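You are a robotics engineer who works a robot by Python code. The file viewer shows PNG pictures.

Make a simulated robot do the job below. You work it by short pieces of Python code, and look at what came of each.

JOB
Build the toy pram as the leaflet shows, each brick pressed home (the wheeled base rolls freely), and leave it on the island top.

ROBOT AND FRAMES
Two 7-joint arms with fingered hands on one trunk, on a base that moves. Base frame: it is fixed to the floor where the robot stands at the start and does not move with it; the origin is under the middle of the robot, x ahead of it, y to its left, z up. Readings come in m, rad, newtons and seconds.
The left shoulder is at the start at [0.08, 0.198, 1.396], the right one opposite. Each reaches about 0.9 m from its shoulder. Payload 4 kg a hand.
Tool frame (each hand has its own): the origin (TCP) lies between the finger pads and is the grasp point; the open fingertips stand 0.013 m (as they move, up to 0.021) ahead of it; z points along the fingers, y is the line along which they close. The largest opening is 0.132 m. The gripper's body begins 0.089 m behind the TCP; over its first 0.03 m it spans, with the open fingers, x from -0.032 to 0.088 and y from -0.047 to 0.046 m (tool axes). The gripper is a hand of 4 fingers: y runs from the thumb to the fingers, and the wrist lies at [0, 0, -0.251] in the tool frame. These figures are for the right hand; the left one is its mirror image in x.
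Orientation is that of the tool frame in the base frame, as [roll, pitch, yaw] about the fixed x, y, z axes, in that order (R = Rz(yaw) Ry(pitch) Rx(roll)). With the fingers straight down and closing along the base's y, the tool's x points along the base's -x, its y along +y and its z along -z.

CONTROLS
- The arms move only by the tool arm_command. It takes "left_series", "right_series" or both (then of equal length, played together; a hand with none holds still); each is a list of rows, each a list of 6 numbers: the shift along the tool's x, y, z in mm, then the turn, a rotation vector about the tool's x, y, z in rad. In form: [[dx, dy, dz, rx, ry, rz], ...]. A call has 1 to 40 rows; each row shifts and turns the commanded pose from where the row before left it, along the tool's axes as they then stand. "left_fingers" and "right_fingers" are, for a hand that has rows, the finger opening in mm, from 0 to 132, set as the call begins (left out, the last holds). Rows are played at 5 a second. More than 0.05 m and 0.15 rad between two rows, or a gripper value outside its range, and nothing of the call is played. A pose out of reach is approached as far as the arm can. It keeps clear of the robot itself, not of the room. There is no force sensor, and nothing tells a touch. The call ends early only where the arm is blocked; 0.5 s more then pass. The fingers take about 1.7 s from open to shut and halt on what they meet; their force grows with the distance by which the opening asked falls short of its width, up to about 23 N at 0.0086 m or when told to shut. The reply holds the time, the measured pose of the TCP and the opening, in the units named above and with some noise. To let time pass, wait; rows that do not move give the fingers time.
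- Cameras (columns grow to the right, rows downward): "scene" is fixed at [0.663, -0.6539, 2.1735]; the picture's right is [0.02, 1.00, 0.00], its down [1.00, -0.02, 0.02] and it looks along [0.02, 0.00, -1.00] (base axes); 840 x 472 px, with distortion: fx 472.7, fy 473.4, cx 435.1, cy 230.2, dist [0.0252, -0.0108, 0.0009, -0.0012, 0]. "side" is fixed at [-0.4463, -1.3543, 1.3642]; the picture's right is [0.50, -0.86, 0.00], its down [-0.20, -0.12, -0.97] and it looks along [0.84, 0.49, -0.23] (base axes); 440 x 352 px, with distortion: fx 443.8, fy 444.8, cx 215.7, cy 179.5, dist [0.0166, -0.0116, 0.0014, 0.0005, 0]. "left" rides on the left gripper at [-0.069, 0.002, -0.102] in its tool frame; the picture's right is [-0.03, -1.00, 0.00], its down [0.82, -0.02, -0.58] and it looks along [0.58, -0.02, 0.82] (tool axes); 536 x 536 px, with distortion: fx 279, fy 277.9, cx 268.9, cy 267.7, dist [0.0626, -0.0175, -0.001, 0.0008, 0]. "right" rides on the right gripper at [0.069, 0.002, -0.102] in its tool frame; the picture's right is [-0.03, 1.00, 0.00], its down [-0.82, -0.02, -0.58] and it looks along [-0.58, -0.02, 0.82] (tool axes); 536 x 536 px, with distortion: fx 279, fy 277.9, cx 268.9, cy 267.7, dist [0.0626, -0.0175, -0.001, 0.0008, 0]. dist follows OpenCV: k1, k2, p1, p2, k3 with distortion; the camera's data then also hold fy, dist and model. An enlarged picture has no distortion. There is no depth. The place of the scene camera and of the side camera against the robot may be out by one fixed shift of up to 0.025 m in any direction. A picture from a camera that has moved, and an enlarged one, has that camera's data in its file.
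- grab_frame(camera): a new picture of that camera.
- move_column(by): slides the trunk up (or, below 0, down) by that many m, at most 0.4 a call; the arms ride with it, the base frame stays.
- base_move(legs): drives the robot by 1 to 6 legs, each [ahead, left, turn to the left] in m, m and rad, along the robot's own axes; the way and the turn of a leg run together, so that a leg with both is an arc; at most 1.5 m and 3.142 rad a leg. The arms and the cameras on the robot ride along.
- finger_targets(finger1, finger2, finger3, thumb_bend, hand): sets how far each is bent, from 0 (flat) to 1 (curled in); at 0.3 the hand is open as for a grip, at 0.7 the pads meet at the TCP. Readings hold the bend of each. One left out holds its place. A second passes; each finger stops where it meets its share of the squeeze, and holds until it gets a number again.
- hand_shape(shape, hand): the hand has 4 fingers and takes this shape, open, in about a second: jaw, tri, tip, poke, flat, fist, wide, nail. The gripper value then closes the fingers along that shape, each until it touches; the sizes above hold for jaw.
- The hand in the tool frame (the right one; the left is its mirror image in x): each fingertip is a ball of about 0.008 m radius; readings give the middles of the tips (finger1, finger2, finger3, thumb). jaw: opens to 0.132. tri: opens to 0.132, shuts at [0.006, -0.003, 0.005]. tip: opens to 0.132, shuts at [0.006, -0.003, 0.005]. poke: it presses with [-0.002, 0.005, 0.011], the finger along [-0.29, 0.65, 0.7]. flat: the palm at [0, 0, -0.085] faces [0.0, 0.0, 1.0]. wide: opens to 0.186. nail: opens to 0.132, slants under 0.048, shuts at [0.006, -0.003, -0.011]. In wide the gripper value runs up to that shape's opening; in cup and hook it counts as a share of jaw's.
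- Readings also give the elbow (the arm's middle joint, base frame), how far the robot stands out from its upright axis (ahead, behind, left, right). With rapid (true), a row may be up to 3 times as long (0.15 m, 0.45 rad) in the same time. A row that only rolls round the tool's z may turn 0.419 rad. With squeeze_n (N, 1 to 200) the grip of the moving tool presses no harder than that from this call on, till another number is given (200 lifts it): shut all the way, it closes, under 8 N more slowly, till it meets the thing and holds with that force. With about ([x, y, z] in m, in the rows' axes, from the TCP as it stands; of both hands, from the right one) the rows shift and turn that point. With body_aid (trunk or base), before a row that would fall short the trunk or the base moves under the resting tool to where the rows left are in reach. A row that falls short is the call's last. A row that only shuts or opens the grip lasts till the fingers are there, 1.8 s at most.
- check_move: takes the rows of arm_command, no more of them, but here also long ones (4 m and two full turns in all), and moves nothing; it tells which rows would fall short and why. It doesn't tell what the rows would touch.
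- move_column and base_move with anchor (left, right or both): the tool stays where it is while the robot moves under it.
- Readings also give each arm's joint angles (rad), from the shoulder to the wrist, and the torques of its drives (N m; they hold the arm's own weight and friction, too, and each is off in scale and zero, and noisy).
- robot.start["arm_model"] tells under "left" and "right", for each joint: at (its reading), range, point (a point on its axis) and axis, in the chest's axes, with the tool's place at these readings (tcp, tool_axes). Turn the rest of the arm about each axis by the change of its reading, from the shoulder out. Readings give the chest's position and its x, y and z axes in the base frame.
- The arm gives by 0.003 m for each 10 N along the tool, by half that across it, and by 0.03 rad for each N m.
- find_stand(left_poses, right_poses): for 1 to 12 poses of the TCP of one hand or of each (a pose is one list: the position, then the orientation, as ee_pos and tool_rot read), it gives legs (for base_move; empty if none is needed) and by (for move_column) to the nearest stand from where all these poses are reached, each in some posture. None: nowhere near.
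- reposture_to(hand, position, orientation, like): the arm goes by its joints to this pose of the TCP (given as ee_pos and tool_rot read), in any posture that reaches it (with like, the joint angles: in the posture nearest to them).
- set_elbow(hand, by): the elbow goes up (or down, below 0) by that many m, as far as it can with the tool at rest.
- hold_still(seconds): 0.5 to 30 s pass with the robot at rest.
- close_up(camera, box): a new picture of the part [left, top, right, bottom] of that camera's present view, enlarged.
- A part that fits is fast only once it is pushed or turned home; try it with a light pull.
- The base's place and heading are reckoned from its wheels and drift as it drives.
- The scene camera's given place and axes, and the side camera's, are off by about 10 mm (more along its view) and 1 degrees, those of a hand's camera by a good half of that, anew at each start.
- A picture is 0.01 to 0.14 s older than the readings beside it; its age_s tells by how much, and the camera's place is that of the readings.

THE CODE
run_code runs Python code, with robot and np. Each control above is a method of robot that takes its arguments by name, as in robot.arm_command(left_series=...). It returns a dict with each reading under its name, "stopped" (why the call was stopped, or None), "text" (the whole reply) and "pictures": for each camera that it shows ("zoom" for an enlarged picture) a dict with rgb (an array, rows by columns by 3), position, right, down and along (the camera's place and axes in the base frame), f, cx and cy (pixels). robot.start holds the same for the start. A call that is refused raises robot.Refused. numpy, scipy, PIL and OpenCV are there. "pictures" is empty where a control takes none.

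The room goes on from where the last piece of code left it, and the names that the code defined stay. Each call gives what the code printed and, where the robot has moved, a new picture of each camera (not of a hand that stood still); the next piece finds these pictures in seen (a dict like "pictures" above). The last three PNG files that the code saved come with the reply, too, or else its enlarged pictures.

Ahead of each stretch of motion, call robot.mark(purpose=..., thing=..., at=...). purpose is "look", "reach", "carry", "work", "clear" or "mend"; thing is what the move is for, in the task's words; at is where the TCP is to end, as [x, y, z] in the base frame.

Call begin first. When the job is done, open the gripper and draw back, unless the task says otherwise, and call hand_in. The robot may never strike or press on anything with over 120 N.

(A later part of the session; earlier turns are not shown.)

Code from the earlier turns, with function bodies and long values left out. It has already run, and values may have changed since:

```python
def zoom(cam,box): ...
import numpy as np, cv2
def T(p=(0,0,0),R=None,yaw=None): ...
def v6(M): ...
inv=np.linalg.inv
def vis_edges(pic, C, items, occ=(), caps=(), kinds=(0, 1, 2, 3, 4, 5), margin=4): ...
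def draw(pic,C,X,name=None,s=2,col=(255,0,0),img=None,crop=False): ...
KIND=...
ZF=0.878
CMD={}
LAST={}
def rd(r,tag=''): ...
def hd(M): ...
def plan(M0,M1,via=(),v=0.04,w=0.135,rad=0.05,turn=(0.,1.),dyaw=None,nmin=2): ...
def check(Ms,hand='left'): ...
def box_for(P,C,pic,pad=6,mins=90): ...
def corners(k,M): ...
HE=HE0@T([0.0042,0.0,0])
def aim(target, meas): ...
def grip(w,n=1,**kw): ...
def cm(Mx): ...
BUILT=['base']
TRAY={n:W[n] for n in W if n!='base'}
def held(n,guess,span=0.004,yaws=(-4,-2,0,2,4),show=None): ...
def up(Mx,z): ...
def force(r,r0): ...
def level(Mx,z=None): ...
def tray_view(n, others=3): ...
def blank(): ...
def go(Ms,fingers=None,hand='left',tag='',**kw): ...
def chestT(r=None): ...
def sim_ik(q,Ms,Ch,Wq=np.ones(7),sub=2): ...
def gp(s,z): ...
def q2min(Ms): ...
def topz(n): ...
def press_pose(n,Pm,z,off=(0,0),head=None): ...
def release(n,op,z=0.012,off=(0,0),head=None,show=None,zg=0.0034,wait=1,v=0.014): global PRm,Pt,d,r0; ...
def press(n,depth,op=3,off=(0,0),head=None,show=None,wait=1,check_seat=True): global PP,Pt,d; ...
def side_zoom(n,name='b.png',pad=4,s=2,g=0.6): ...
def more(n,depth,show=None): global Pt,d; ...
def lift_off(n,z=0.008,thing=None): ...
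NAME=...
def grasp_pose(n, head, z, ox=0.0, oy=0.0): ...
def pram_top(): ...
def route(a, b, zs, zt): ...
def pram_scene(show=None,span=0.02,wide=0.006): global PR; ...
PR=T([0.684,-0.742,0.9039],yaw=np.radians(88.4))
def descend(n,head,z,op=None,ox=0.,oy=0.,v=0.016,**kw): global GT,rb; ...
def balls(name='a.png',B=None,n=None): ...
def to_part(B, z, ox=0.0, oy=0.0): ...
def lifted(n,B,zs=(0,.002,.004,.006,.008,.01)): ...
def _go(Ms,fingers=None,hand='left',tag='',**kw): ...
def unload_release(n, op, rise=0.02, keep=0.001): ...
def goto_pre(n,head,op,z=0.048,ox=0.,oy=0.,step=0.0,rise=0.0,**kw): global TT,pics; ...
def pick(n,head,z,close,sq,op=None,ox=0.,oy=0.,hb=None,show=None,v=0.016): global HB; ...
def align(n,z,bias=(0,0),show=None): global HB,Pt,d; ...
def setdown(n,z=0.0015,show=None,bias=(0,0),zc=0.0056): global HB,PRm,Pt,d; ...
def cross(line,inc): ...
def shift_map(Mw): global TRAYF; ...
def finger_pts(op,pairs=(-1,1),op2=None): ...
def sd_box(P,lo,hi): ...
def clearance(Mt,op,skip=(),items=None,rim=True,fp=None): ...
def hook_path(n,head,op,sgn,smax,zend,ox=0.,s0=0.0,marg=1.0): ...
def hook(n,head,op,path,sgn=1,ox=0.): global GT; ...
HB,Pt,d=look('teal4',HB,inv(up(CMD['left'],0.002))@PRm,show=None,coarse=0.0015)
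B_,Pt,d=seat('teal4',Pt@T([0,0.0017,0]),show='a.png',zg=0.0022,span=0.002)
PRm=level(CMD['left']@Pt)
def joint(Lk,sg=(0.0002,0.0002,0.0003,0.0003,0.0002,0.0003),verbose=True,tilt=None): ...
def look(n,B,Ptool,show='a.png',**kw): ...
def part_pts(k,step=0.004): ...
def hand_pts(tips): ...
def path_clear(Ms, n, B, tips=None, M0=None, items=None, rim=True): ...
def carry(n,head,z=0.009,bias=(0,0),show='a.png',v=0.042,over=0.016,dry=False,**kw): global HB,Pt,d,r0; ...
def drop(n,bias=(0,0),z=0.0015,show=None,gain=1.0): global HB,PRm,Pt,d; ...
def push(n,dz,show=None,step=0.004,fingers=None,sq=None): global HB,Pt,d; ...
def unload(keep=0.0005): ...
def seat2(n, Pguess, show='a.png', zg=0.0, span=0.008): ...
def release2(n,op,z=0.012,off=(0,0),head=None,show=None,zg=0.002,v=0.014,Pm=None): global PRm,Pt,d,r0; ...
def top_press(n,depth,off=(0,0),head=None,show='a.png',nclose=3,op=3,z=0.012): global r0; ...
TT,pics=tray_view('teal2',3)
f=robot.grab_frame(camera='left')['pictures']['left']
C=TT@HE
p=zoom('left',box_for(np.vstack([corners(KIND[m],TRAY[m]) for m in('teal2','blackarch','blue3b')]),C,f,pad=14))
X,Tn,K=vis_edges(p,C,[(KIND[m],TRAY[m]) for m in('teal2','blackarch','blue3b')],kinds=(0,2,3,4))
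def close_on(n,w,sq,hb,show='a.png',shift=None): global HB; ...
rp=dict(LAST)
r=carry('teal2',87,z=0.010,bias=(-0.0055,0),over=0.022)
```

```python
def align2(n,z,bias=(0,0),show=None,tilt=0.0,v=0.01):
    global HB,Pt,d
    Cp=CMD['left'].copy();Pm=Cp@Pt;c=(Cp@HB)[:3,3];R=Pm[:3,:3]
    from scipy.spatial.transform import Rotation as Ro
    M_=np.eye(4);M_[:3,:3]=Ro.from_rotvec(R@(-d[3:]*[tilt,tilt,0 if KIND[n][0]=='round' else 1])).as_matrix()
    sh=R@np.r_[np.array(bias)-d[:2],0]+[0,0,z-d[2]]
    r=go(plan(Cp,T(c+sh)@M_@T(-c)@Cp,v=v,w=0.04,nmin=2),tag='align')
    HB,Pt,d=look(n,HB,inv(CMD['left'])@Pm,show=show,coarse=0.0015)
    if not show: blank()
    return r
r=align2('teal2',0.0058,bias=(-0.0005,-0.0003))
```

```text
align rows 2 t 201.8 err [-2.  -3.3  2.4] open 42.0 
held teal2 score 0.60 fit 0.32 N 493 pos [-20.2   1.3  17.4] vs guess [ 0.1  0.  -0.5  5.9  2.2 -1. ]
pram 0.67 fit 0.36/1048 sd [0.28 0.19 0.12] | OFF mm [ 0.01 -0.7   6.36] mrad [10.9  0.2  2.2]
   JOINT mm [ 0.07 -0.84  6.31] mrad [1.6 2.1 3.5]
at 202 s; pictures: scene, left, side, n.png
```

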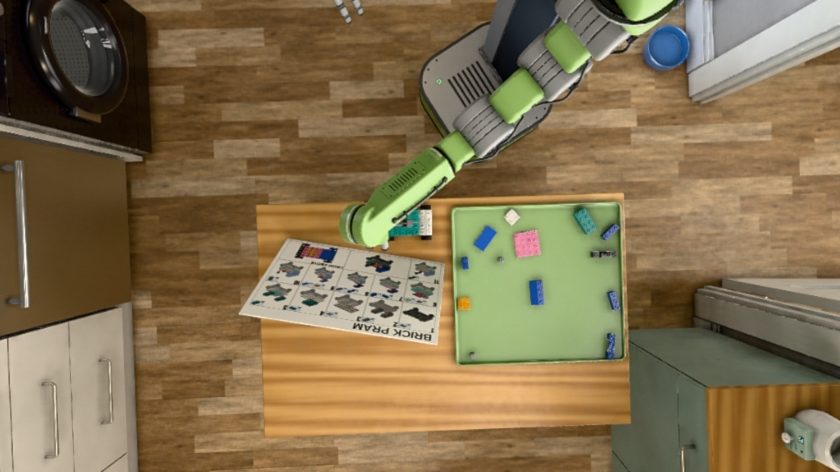

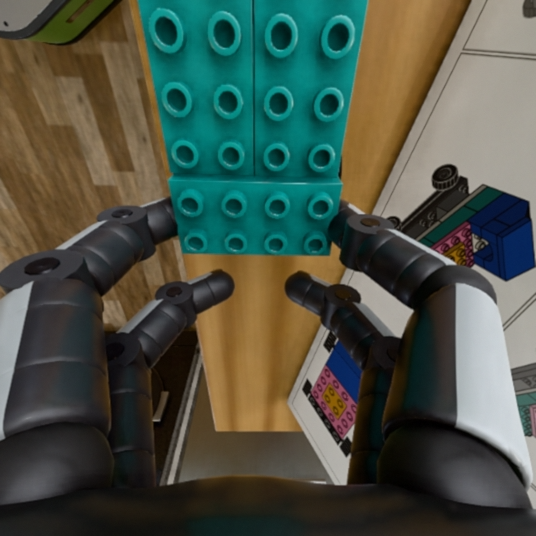

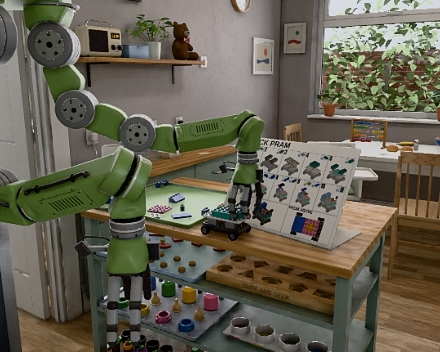

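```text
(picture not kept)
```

```python
r=drop('teal2',bias=(0.0001,0))
```

```text
set down rows 3 t 202.9 err [-1.2 -3.7  4.6] open 42.7 
held teal2 score 0.62 fit 0.35 N 492 pos [-20.2   1.6  16.8] vs guess [-0.4  0.   0.5 11.1 -3.8 -4.2]
pram 0.69 fit 0.33/1065 sd [0.23 0.17 0.11] | OFF mm [-0.16  0.23  3.47] mrad [ 4.3 -5.6 -2.6]
   JOINT mm [0.01 0.13 3.34] mrad [-1.1 -7.3 -1.4]
 F 3.1
at 203 s; pictures: scene, left, side, n.png
```

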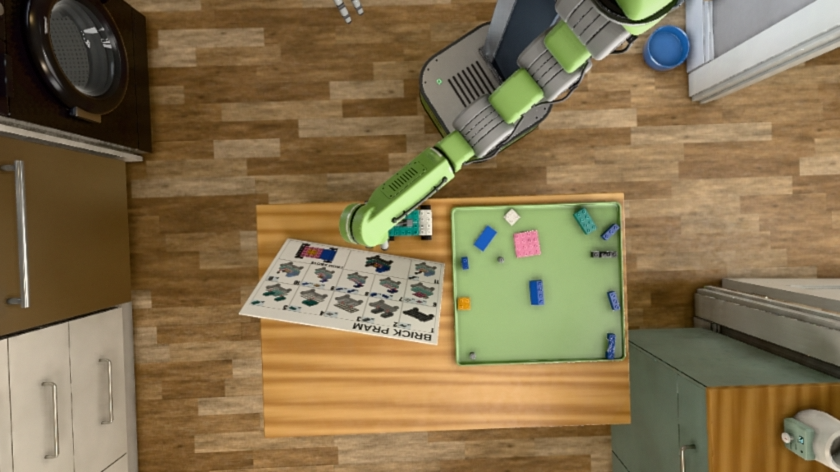

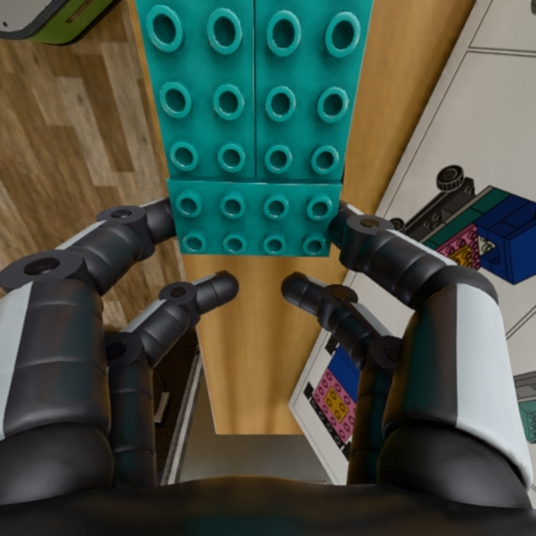

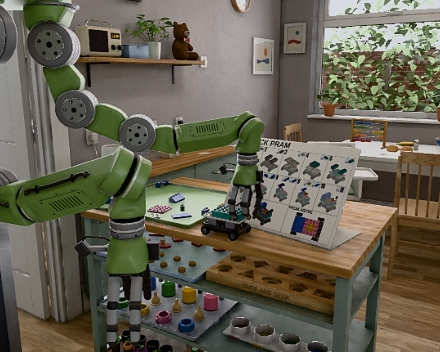

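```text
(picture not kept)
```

```python
r=push('teal2',0.018,show='a.png',fingers=36,sq=200);side_zoom('teal2')
```

```text
push rows 5 t 204.4 err [-1.4 -3.6  7.9] open 39.1 
 F 8.1 [[-0.0177, 0.0358, 0.0052], [0.0182, 0.0088, -0.0003], [0.0181, -0.0099, 0.0007], [-0.0179, -0.0319, 0.0067]]
held teal2 score 0.04 fit 0.40 N 101 pos [-16.6   3.   15.7] vs guess [ -1.4  -3.7   0.8 -49.3 -63.3  56.7]
pram 0.70 fit 0.37/1029 sd [0.19 0.16 0.09] | OFF mm [ -4.14   1.43 -11.53] mrad [-63.   42.8  55.4]
   JOINT mm [ -3.12   1.22 -10.68] mrad [-67.2  27.   56.9]
 give/roll [ 0.5  0.3 -3.6 -4.   2.6  1.3]
at 205 s; pictures: scene, left, side, a.png, b.png
```

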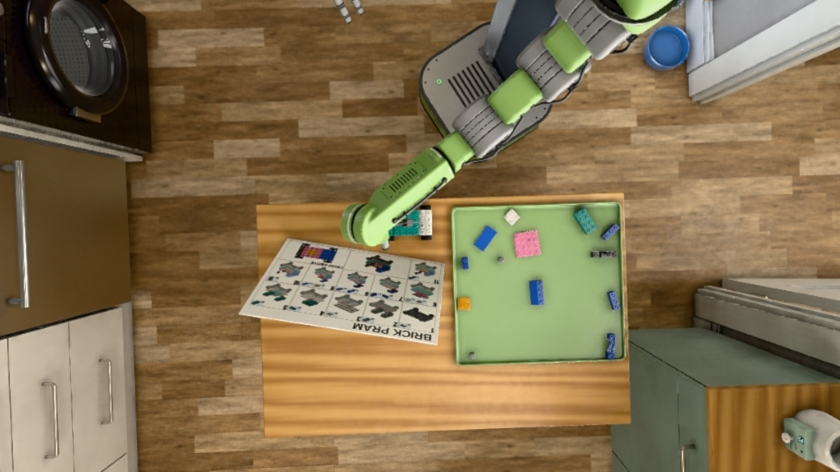

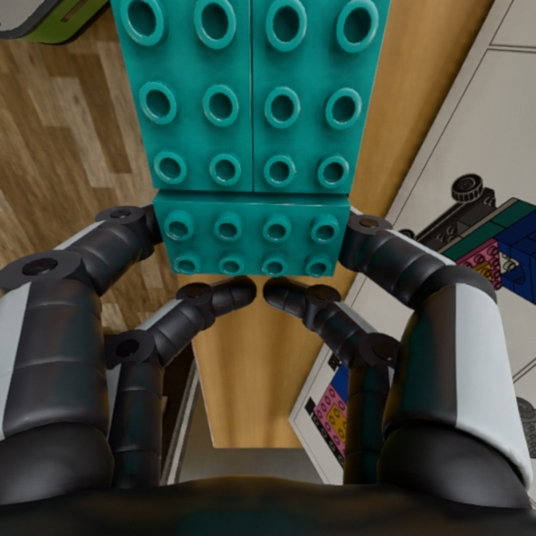

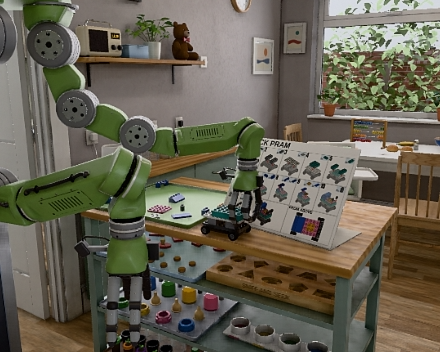

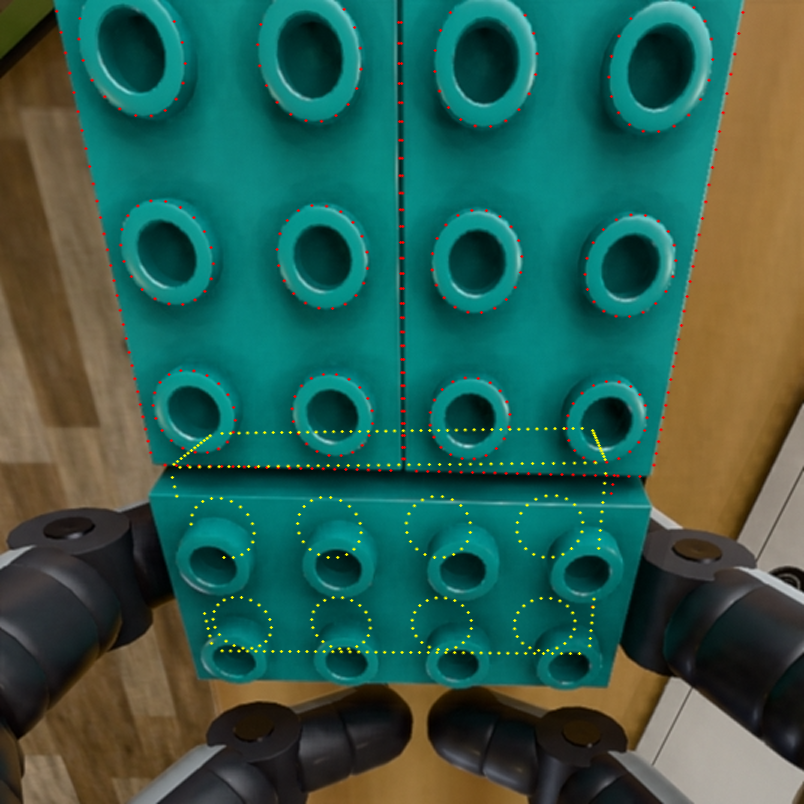

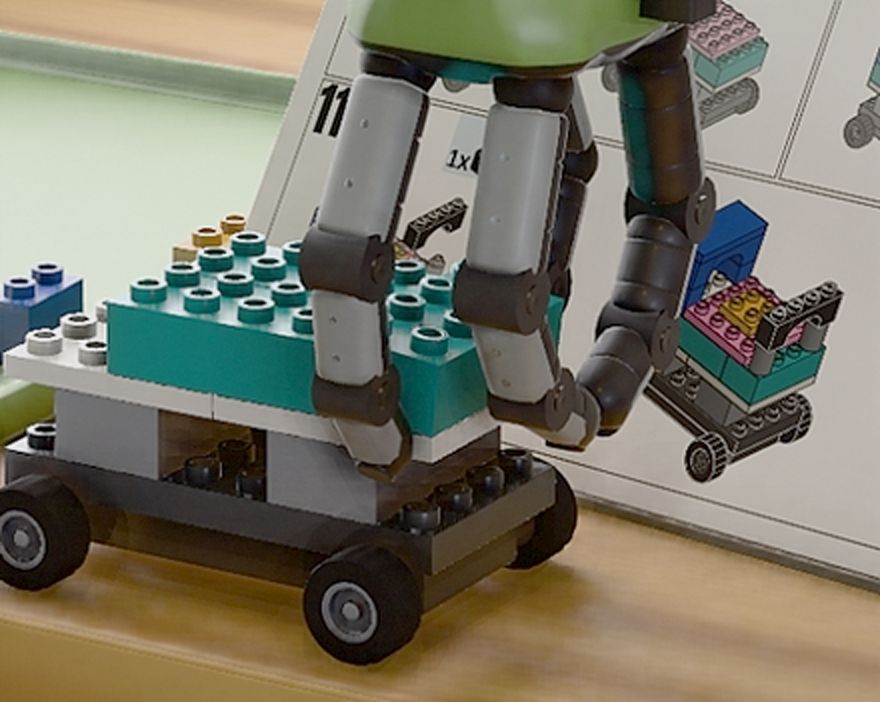

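```python
robot.mark(purpose='mend',thing=NAME['teal2'],at=[float(v) for v in press_pose('teal2',PRm,0.014,(-0.018,0))[:3,3]])
Cp=CMD['left'].copy();r=go([up(Cp,0.002),up(Cp,0.003)],fingers=74,tag='open',squeeze_n=200);print(r['left_fingertips'])
Cp=CMD['left'].copy();e=press_pose('teal2',PRm,0.015,(-0.016,0))
r=go(plan(Cp,e,[Cp[:3,3]+[0,0,0.8*(e[2,3]-Cp[2,3])]],v=0.018,rad=0.01),tag='rise');r0=dict(r)
B_,Pt,d=seat2('teal2',inv(CMD['left'])@PRm,show='a.png',zg=0.002);print(' rolled',np.round(v6(inv(PRm)@CMD['left']@Pt)*1000,1));PRm=level(CMD['left']@Pt);side_zoom('teal2')
```

```text
open rows 2 t 205.7 err [-2.9 -1.7  3.8] open 65.7 
[[-0.0179, 0.0458, 0.0062], [0.0172, 0.03, 0.0037], [0.0177, -0.0307, 0.0051], [-0.0181, -0.0438, 0.0059]]
rise rows 5 t 208.0 err [-3.1 -2.9  3.2] open 73.7 
 coarse 0.51
seat teal2 pram 0.36/1356 part 0.50 0.30/515 off mm [ 0.25 -0.15  1.52] mrad [ -10.9 -121.8    0.6]
 rolled [ 0.8  0.4 -0.1  8.9  5.9  3.6]
at 208 s; pictures: scene, left, side, a.png, b.png
```

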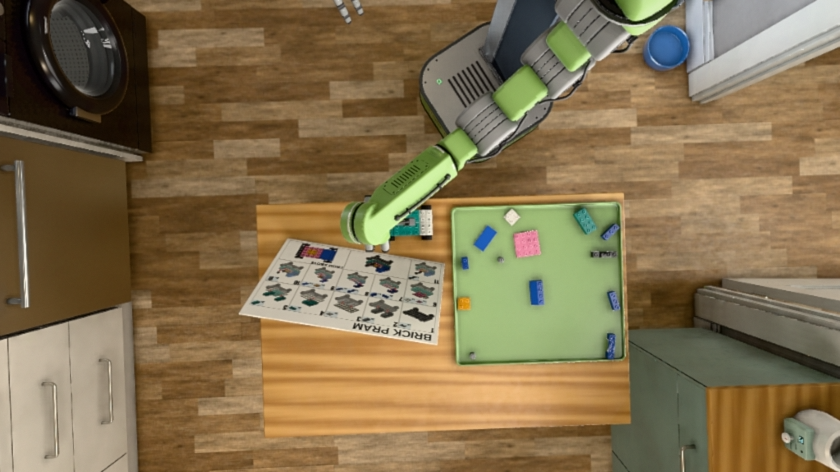

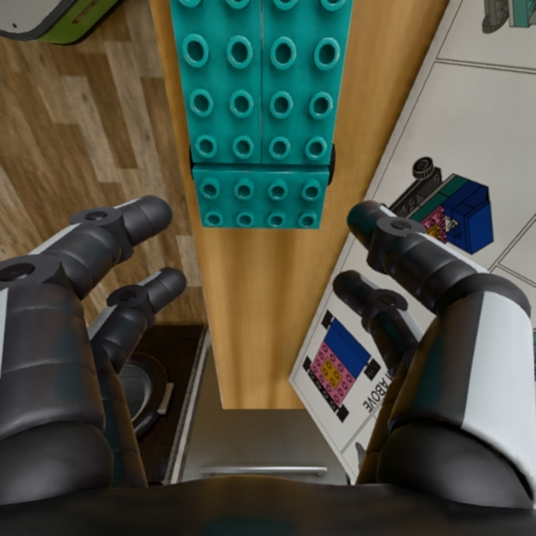

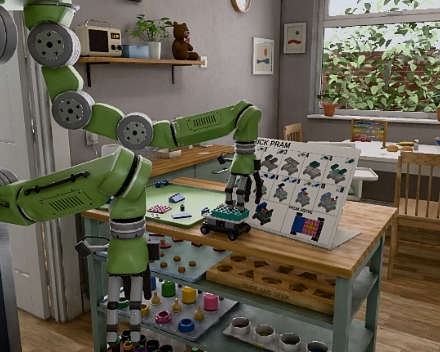

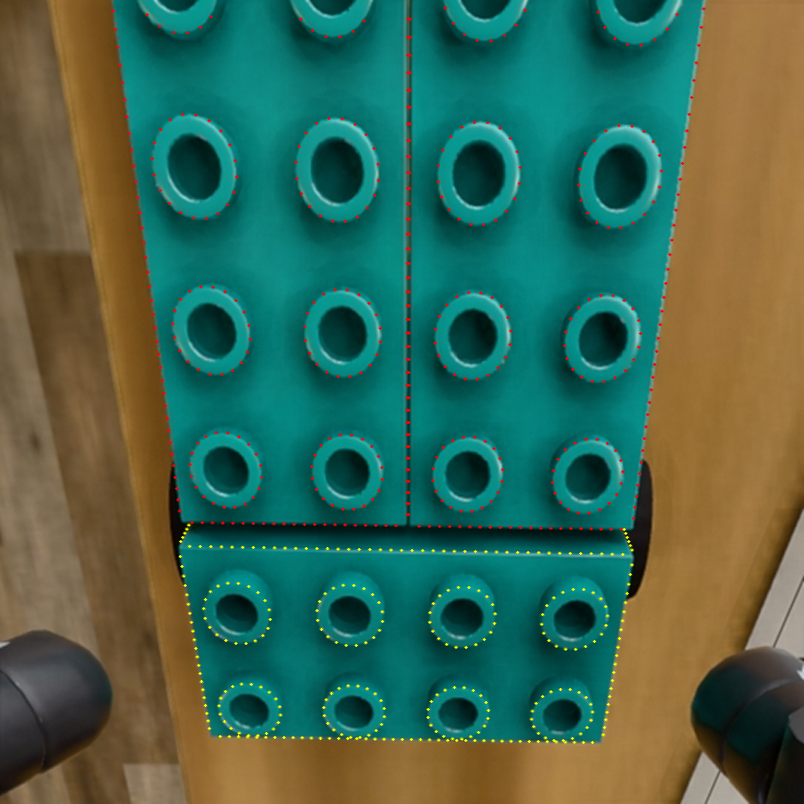

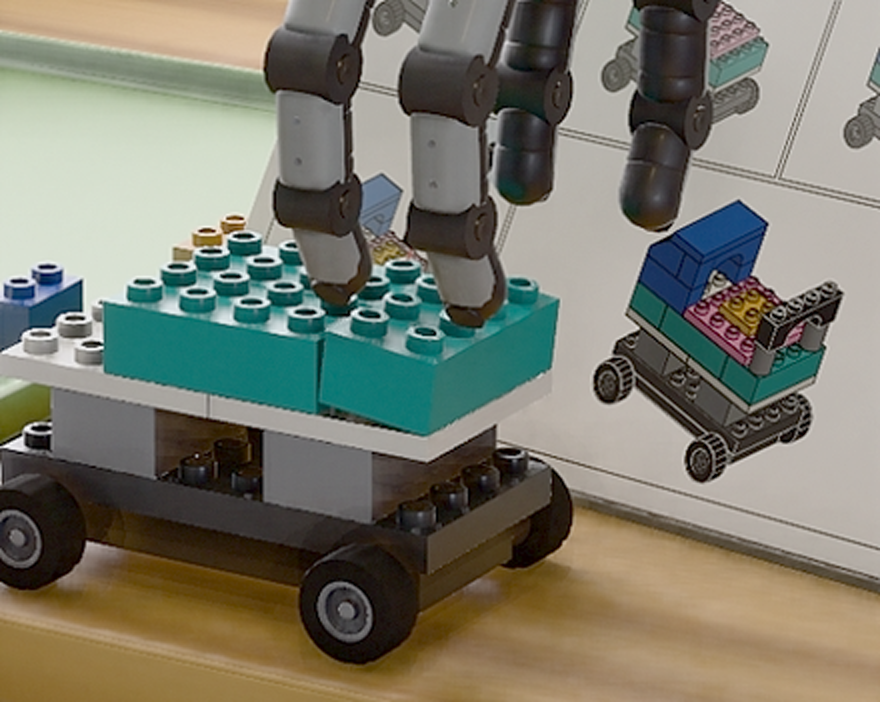

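```python
r=top_press('teal2',0.016,off=(-0.0125,0),nclose=4);side_zoom('teal2')
```

```text
close rows 4 t 209.3 err [-2.4 -2.   3.3] open 44.5 
[[-0.018, 0.0308, 0.0055], [0.0184, 0.0298, 0.0047], [0.018, -0.0296, 0.0046], [-0.0182, -0.0283, 0.0051]]
press rows 8 t 211.6 err [-3.6 -6.2 19.3] open 9.5 
 F 27.2 [[-0.0185, 0.0127, 0.0055], [0.0179, 0.0055, 0.0029], [0.0174, -0.0055, 0.0023], [-0.0167, -0.0123, 0.0049]]
seat teal2 pram 0.41/1496 part 0.49 0.30/191 off mm [ 0.11 -0.2   0.21] mrad [-11.9   8.8   2.7]
 give/roll [ -3.4  -0.1 -16.2  22.8   0.3   1.7]
at 212 s; pictures: scene, left, side, a.png, b.png
```

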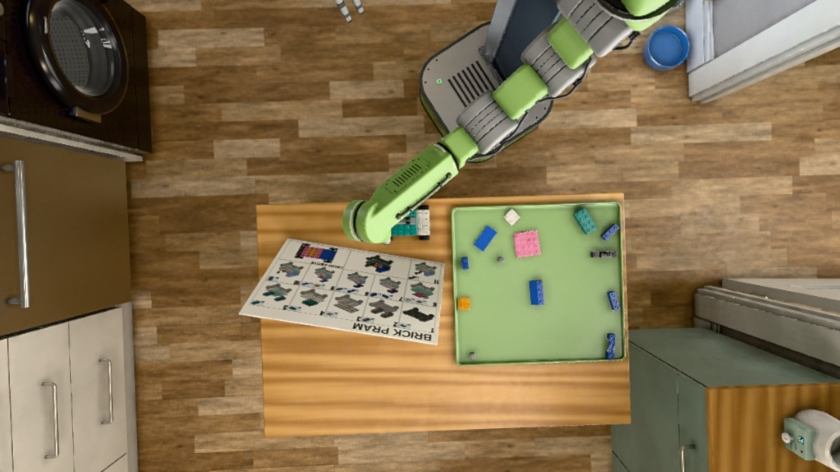

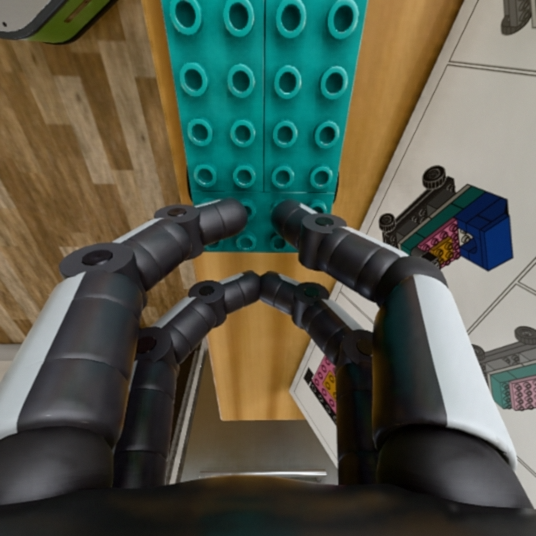

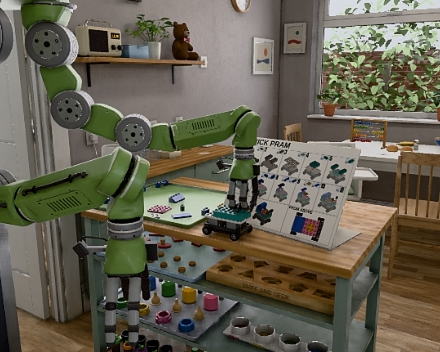

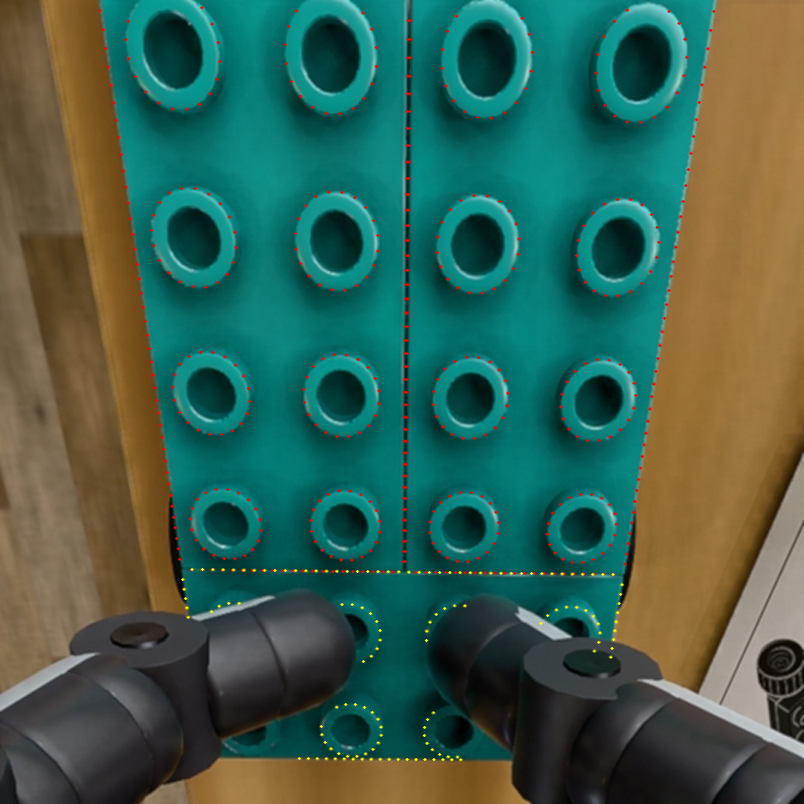

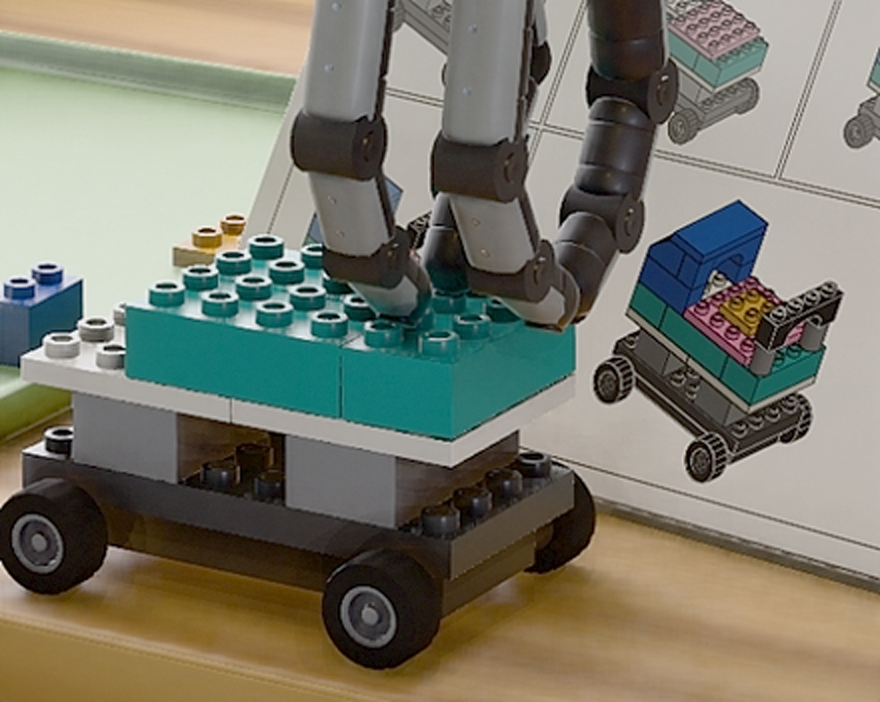

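```python
r=more('teal2',0.021,show='a.png')
```

```text
press more rows 2 t 212.2 err [-3.4 -6.  23.9] open 10.0 
 F 34.5 [[-0.0185, 0.0127, 0.0055], [0.0179, 0.0055, 0.0029], [0.0181, -0.0048, 0.0018], [-0.018, -0.012, 0.0044]]
seat teal2 pram 0.40/1465 part 0.53 0.32/187 off mm [ 0.01 -0.02 -0.12] mrad [-4.7  7.7 -1. ]
 give/roll [ -3.5   0.2 -20.7  25.4   2.6   1.3]
at 212 s; pictures: scene, side, a.png
```

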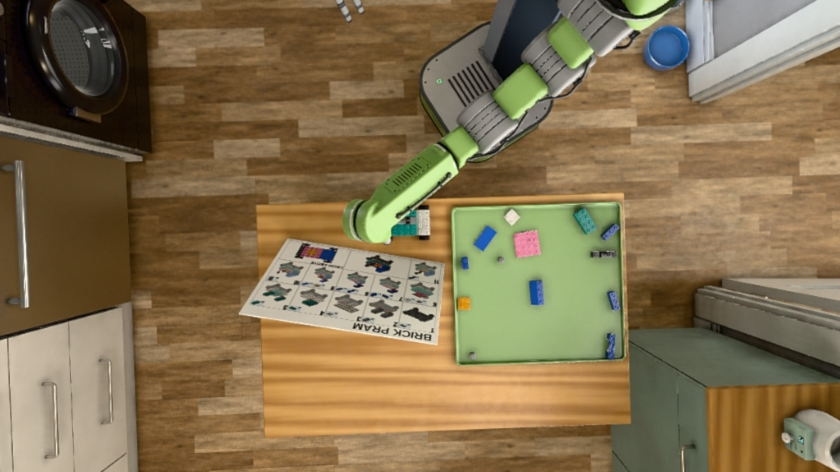

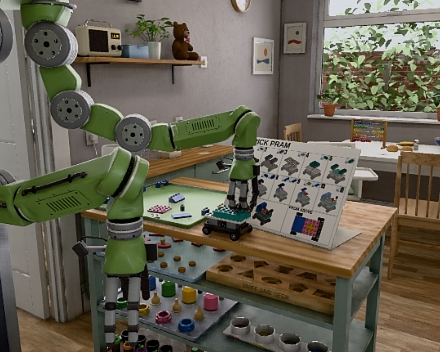

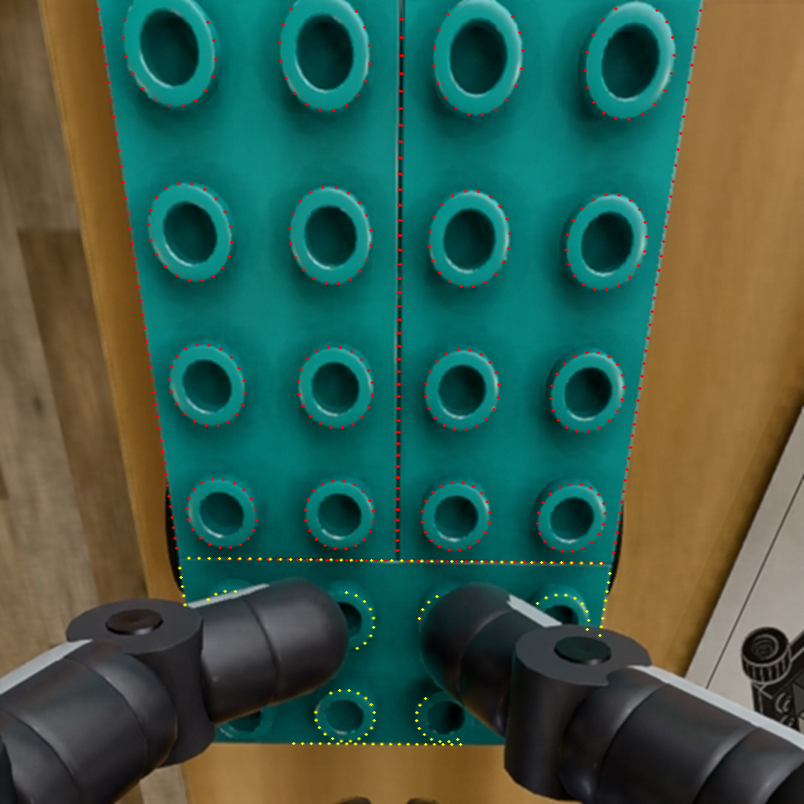

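```python
def reach_ok(n,head,z=0.048,ox=0.,oy=0.):
    pre=cm(grasp_pose(n,head,z,ox,oy));M0=up(CMD['left'],0.04);a=M0[:3,3];b=pre[:3,3]
    via=route(a,b,a[2]+0.02,max(b[2]+0.014,0.945));Ms=plan(M0,pre,via,rad=0.06,turn=(0.1,0.92))
    Q=sim_ik(LAST['left_joint angles'],[T(LAST['left_ee_pos']-CMD['left'][:3,3])@m for m in [up(CMD['left'],0.02),M0]+Ms],chestT())
    return len(Ms),np.round(Q[:,1].min(),2),np.round(Q[-1],2),check([M0]+Ms)[:90]
for head,ox in ((119,0.018),(119,-0.018),(299,0.018),(-61,0.018)):
    print(head,ox,clearance(grasp_pose('teal1',head,0.017,ox),0.070,['teal1']),reach_ok('teal1',head,ox=ox))
print(np.round(hd(grasp_pose('teal1',299,0.017,0.018)),2), robot.start['arm_model']['left'] if False else [np.round(j['range'],2).tolist() for j in robot.start['arm_model']['left']['joints']] if 'joints' in robot.start['arm_model']['left'] else robot.start['arm_model']['left'].keys())
print(LAST['left_joint angles'])
```

```text
119 0.018 {'rim': -1.4, 'blue3a': -3.8} (17, np.float64(-0.6), array([ 1.44, -0.53,  1.17,  1.15,  2.33,  2.24, -0.68]), 'every row is in reach\nleft fingertips at the last pose, as now bent (base frame): [[0.666,')
119 -0.018 {'rim': -1.4} (16, np.float64(-0.55), array([ 1.34, -0.49,  1.14,  1.14,  2.33,  2.25, -0.58]), 'every row is in reach\nleft fingertips at the last pose, as now bent (base frame): [[0.684,')
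299 0.018 {'rim': -1.4} (24, np.float64(-0.75), array([ 1.34, -0.68,  1.63,  0.65,  2.5 ,  1.95, -3.55]), 'left hand would fall short: row 21, 22, 23, 24 (row 21: joint 3, 7 at its end (1 is at the')
-61 0.018 {'rim': -1.4} (24, np.float64(-0.75), array([ 1.34, -0.68,  1.63,  0.65,  2.5 ,  1.95, -3.55]), 'left hand would fall short: row 21, 22, 23, 24 (row 21: joint 3, 7 at its end (1 is at the')
-1.06 dict_keys(['at', 'range', 'point', 'axis', 'slides', 'tcp', 'tool_axes'])
[0.119, 0.241, 0.717, 0.801, 2.367, 2.182, 0.131]
at 212 s; pictures: scene, side
```

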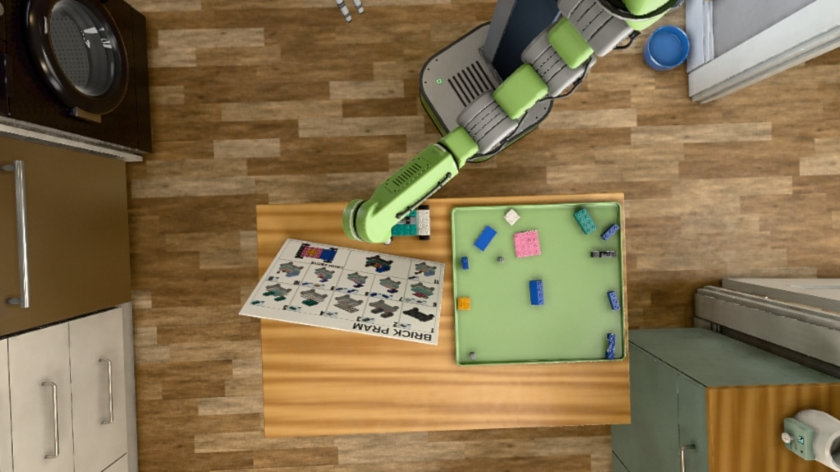

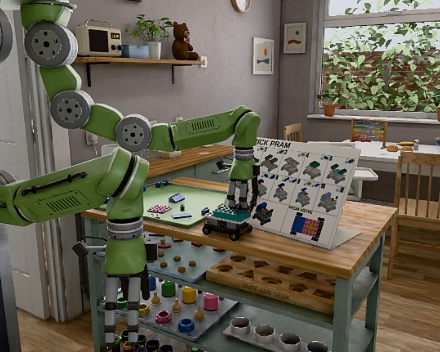

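```python
def lift_off(n,z=0.016,thing=None,op=None):
    z0=CMD['left'][2,3]-PP(0)[2,3];k=int(np.ceil((z-z0)/0.009))
    robot.mark(purpose='clear',thing=thing or NAME[n],at=[float(v) for v in PP(z)[:3,3]])
    r=go([PP(x) for x in np.linspace(z0,z,k+1)[1:]],fingers=op,tag='lift off')
    if n not in BUILT: BUILT.append(n)
    TRAY.pop(n,None);return r
OFF=np.array([0.003,0.002,-0.001])
r=lift_off('teal2',0.016,op=15)
r=goto_pre('teal1',119,70,ox=-0.018)
print({k:v for k,v in r.items() if 'bend' in k or 'finger' in k})
for sgn in(1,-1): print(hook_path('teal1',119,0.070,sgn,0.004,0.0168,ox=-0.018,s0=0.0))
```

```text
lift off rows 5 t 213.7 err [-1.2 -1.2  5.2] open 14.9 
rows 16 leaflet 0.07 q2 -0.53 heading 119.2
pre teal1 rows 16 t 217.4 err [-2.4 -2.2 -1.1] open 69.8 
tray view ['teal1', 'blue3a', 'blackarch', 'pink'] score 0.59 fit 0.44 true-cmd [-1.4 -0.8 -1.5] [ 1.1 -1.3  1.9] part moved [ 0.   0.  -0.8]
{'left_bend': [0.49, 0.49, 0.49, 0.49], 'left_fingertips': [[-0.018, 0.0416, 0.0052], [0.0172, 0.0431, 0.006], [0.0175, -0.043, 0.006], [-0.0183, -0.0433, 0.0047]], 'right_bend': [0.3, 0.3, 0.3, 0.3], 'right_fingertips': [[0.0183, 0.0737, 0.0052], [-0.0182, 0.0734, 0.0047], [-0.018, -0.0738, 0.0047], [0.0184, -0.0743, 0.0053]]}
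[(np.float64(0.0), np.float64(0.0243), {'rim': 1.3}), (np.float64(0.001), np.float64(0.0243), {'rim': 1.1}), (np.float64(0.002), np.float64(0.0278), {'rim': 1.2}), (np.float64(0.003), np.float64(0.0283), {'rim': 1.4}), (np.float64(0.004), np.float64(0.0283), {'rim': 1.4})]
[(np.float64(0.0), np.float64(0.0243), {'rim': 1.3}), (np.float64(0.001), np.float64(0.0208), {'rim': 1.0}), (np.float64(0.002), np.float64(0.0208), {'rim': 1.3}), (np.float64(0.003), np.float64(0.0168), {'rim': 1.2}), (np.float64(0.004), np.float64(0.0168), {'rim': 2.0})]
at 217 s; pictures: scene, right, left, side, n.png
```

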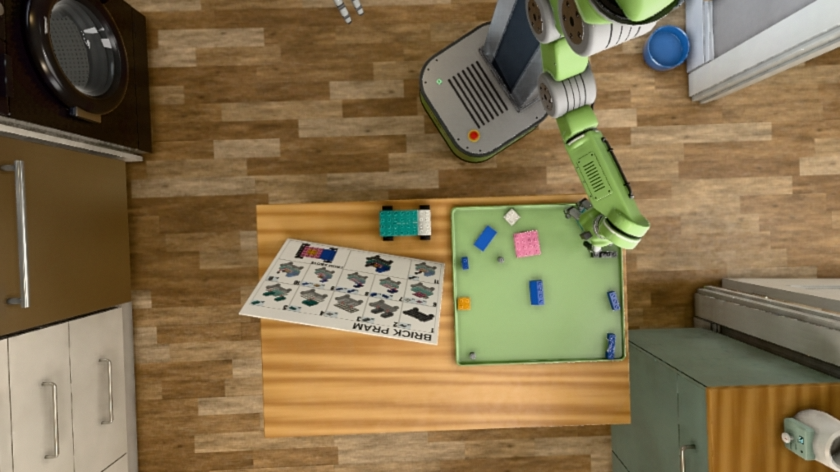

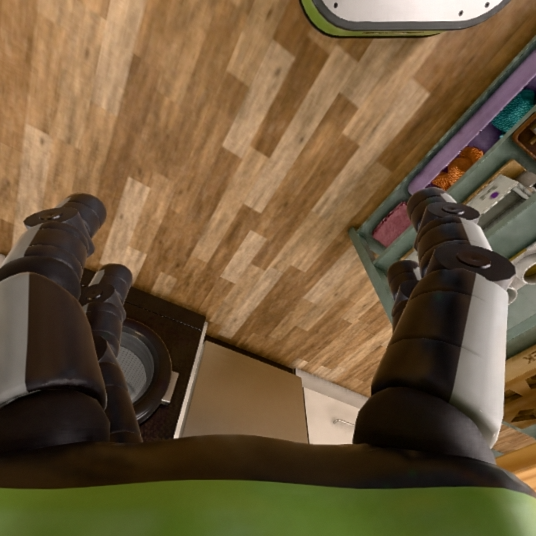

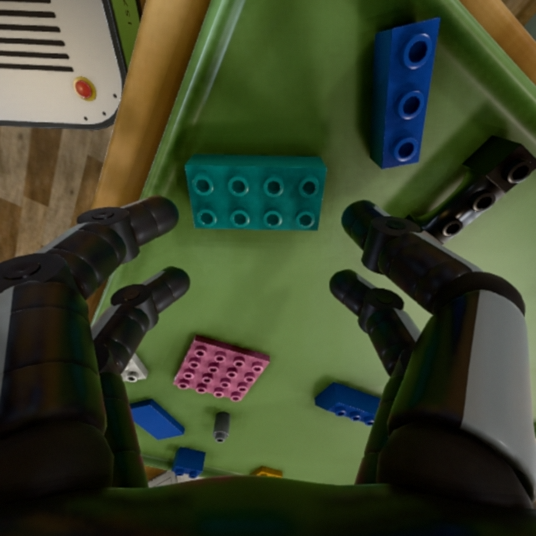

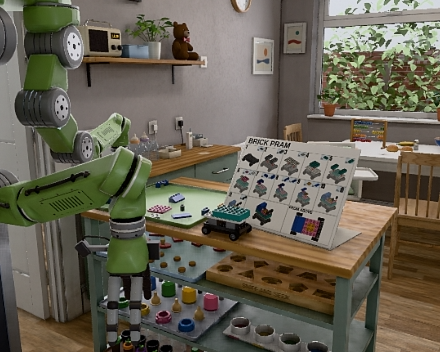

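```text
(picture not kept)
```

```python
def bend(y): return 0.3+(0.074-y)/0.165
def ft(near=None,far=None):
    kw={}
    if near is not None: kw.update(finger1=float(bend(near)),thumb_bend=float(bend(near)))
    if far is not None: kw.update(finger2=float(bend(far)),finger3=float(bend(far)))
    r=robot.finger_targets(hand='left',**kw);rd(r,'fingers');print('ft',r['stopped'],r['time_s'],r['left_bend'],r['left_fingertips']);return r
def hook(n,head,op,path,sgn=1,ox=0.,sq=200):
    global GT
    Ms=[aim(grasp_pose(n,head,z,ox,-sgn*s),TT) for s,z in path];GT=grasp_pose(n,head,path[-1][1],ox,-sgn*path[-1][0])
    r=go(Ms,fingers=op,tag='hook',squeeze_n=sq);return r
rp=dict(LAST)
r=hook('teal1',119,None,[(0.001,0.038),(0.0015,0.028),(0.0025,0.022),(0.004,0.018),(0.004,0.0170)],sgn=-1,ox=-0.018,sq=14);print(force(r,rp))
r=ft(near=0.028,far=0.047)
g=inv(GT)@TRAY['teal1'];g[1,3]=0;HB,p=held('teal1',g,span=0.004);balls('a.png',HB,'teal1');print(LAST['left_fingertips'])
```

```text
hook rows 5 t 219.1 err [-3.1 -1.9 -0.2] open 69.8 
0.5
ft None 220.2 [0.48, 0.46, 0.46, 0.59] [[-0.018, 0.044, 0.0063], [0.0181, 0.0486, 0.0059], [0.0178, -0.0464, 0.0057], [-0.0187, -0.0271, 0.0047]]
held teal1 score 0.13 fit 0.18 N 175 pos [-18.1   4.1  17.6] vs guess [-4.1  0.1 -0.6 -0.8 -4.7  1.8]
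[[-0.018, 0.044, 0.0063], [0.0181, 0.0486, 0.0059], [0.0178, -0.0464, 0.0057], [-0.0187, -0.0271, 0.0047]]
at 220 s; pictures: scene, left, side, a.png
```

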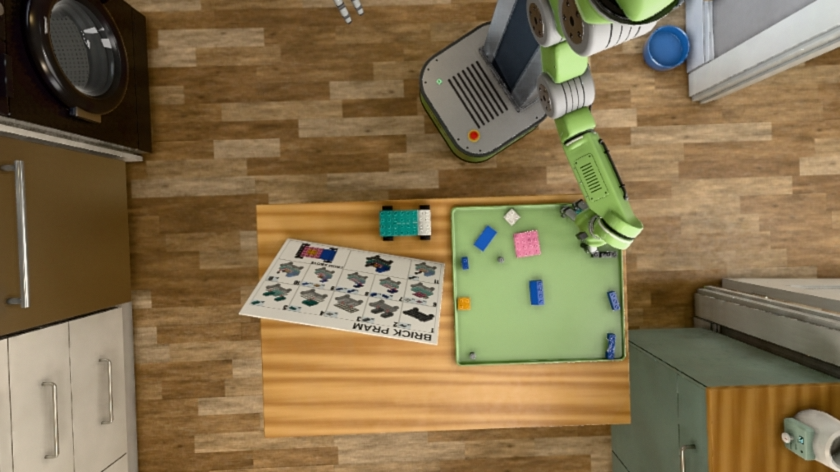

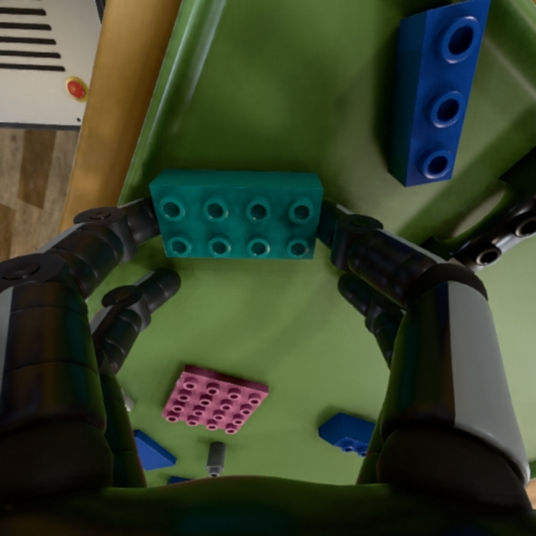

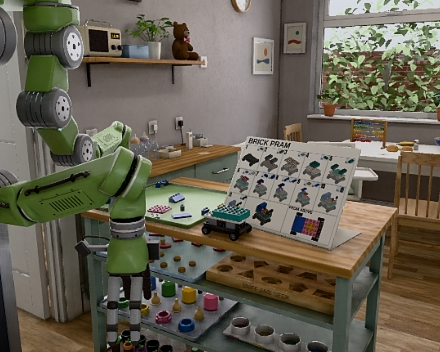

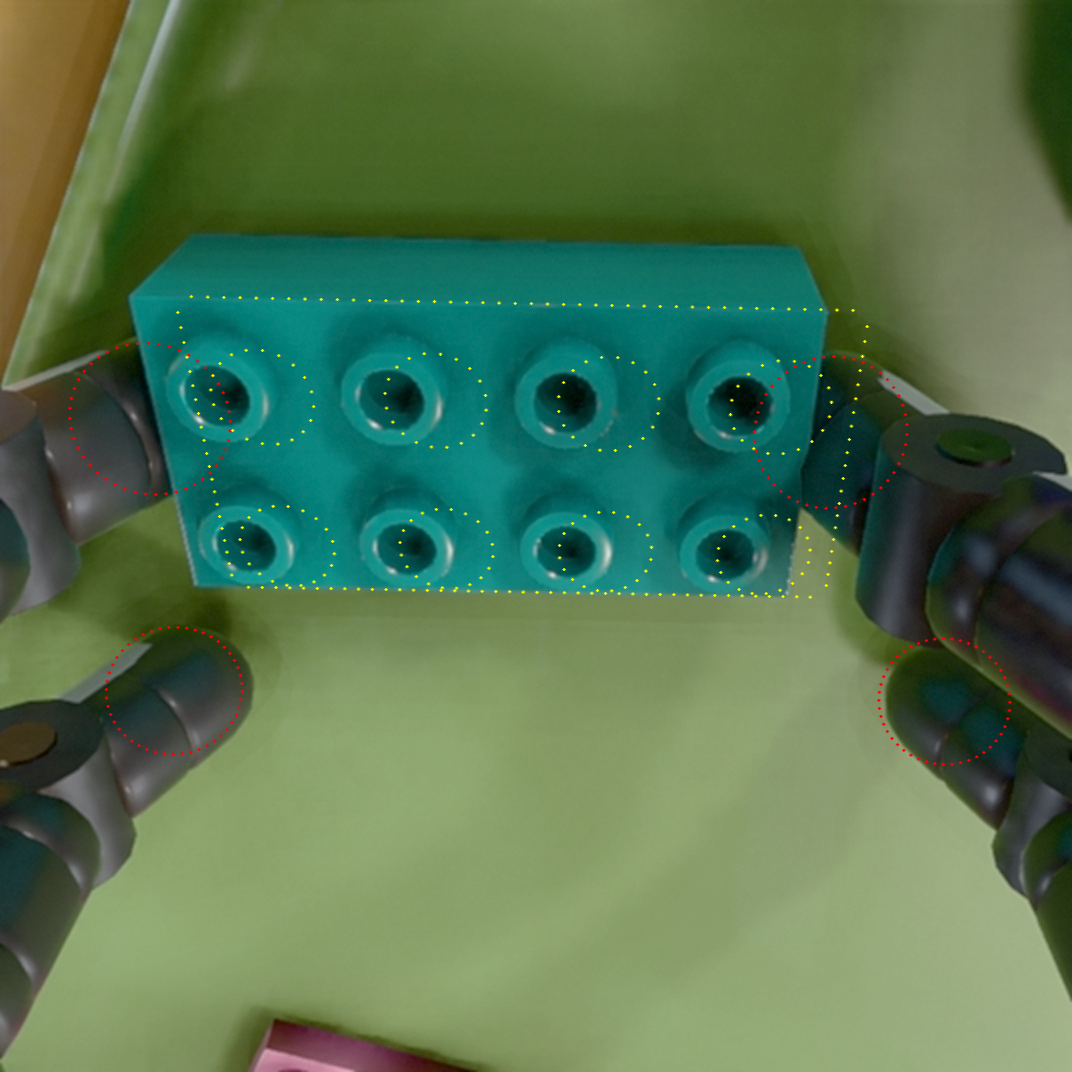

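```python
r=robot.finger_targets(hand='left',finger2=float(bend(0.056)));rd(r,'fingers');print(r['left_bend'],r['left_fingertips'])
g=HB.copy();g[1,3]=0.0085;HB,p=held('teal1',g,span=0.003);balls('a.png',HB,'teal1')
Ms=carry('teal1',87,z=0.011,bias=(0.0055,0),over=0.024,dry=True)
```

```text
[0.54, 0.4, 0.46, 0.54] [[-0.0181, 0.0347, 0.005], [0.0184, 0.0584, 0.0054], [0.0178, -0.0464, 0.0057], [-0.0169, -0.034, 0.0057]]
held teal1 score 0.14 fit 0.19 N 180 pos [-17.8  12.4  17.1] vs guess [ -3.8  -0.3   0.5   0.3  16.3 -10.4]
scene pram: score 0.61 fit 0.30/2395 [ 0.6677 -0.7426  0.9021] 87.47
rows 14 leaflet 0.065 q2 -0.51 heading 88.0
 gaps [(12, {'teal4': 5.7, 'teal3': 5.7}), (13, {'teal4': 5.7, 'teal3': 5.7})]
at 221 s; pictures: scene, side, a.png
```

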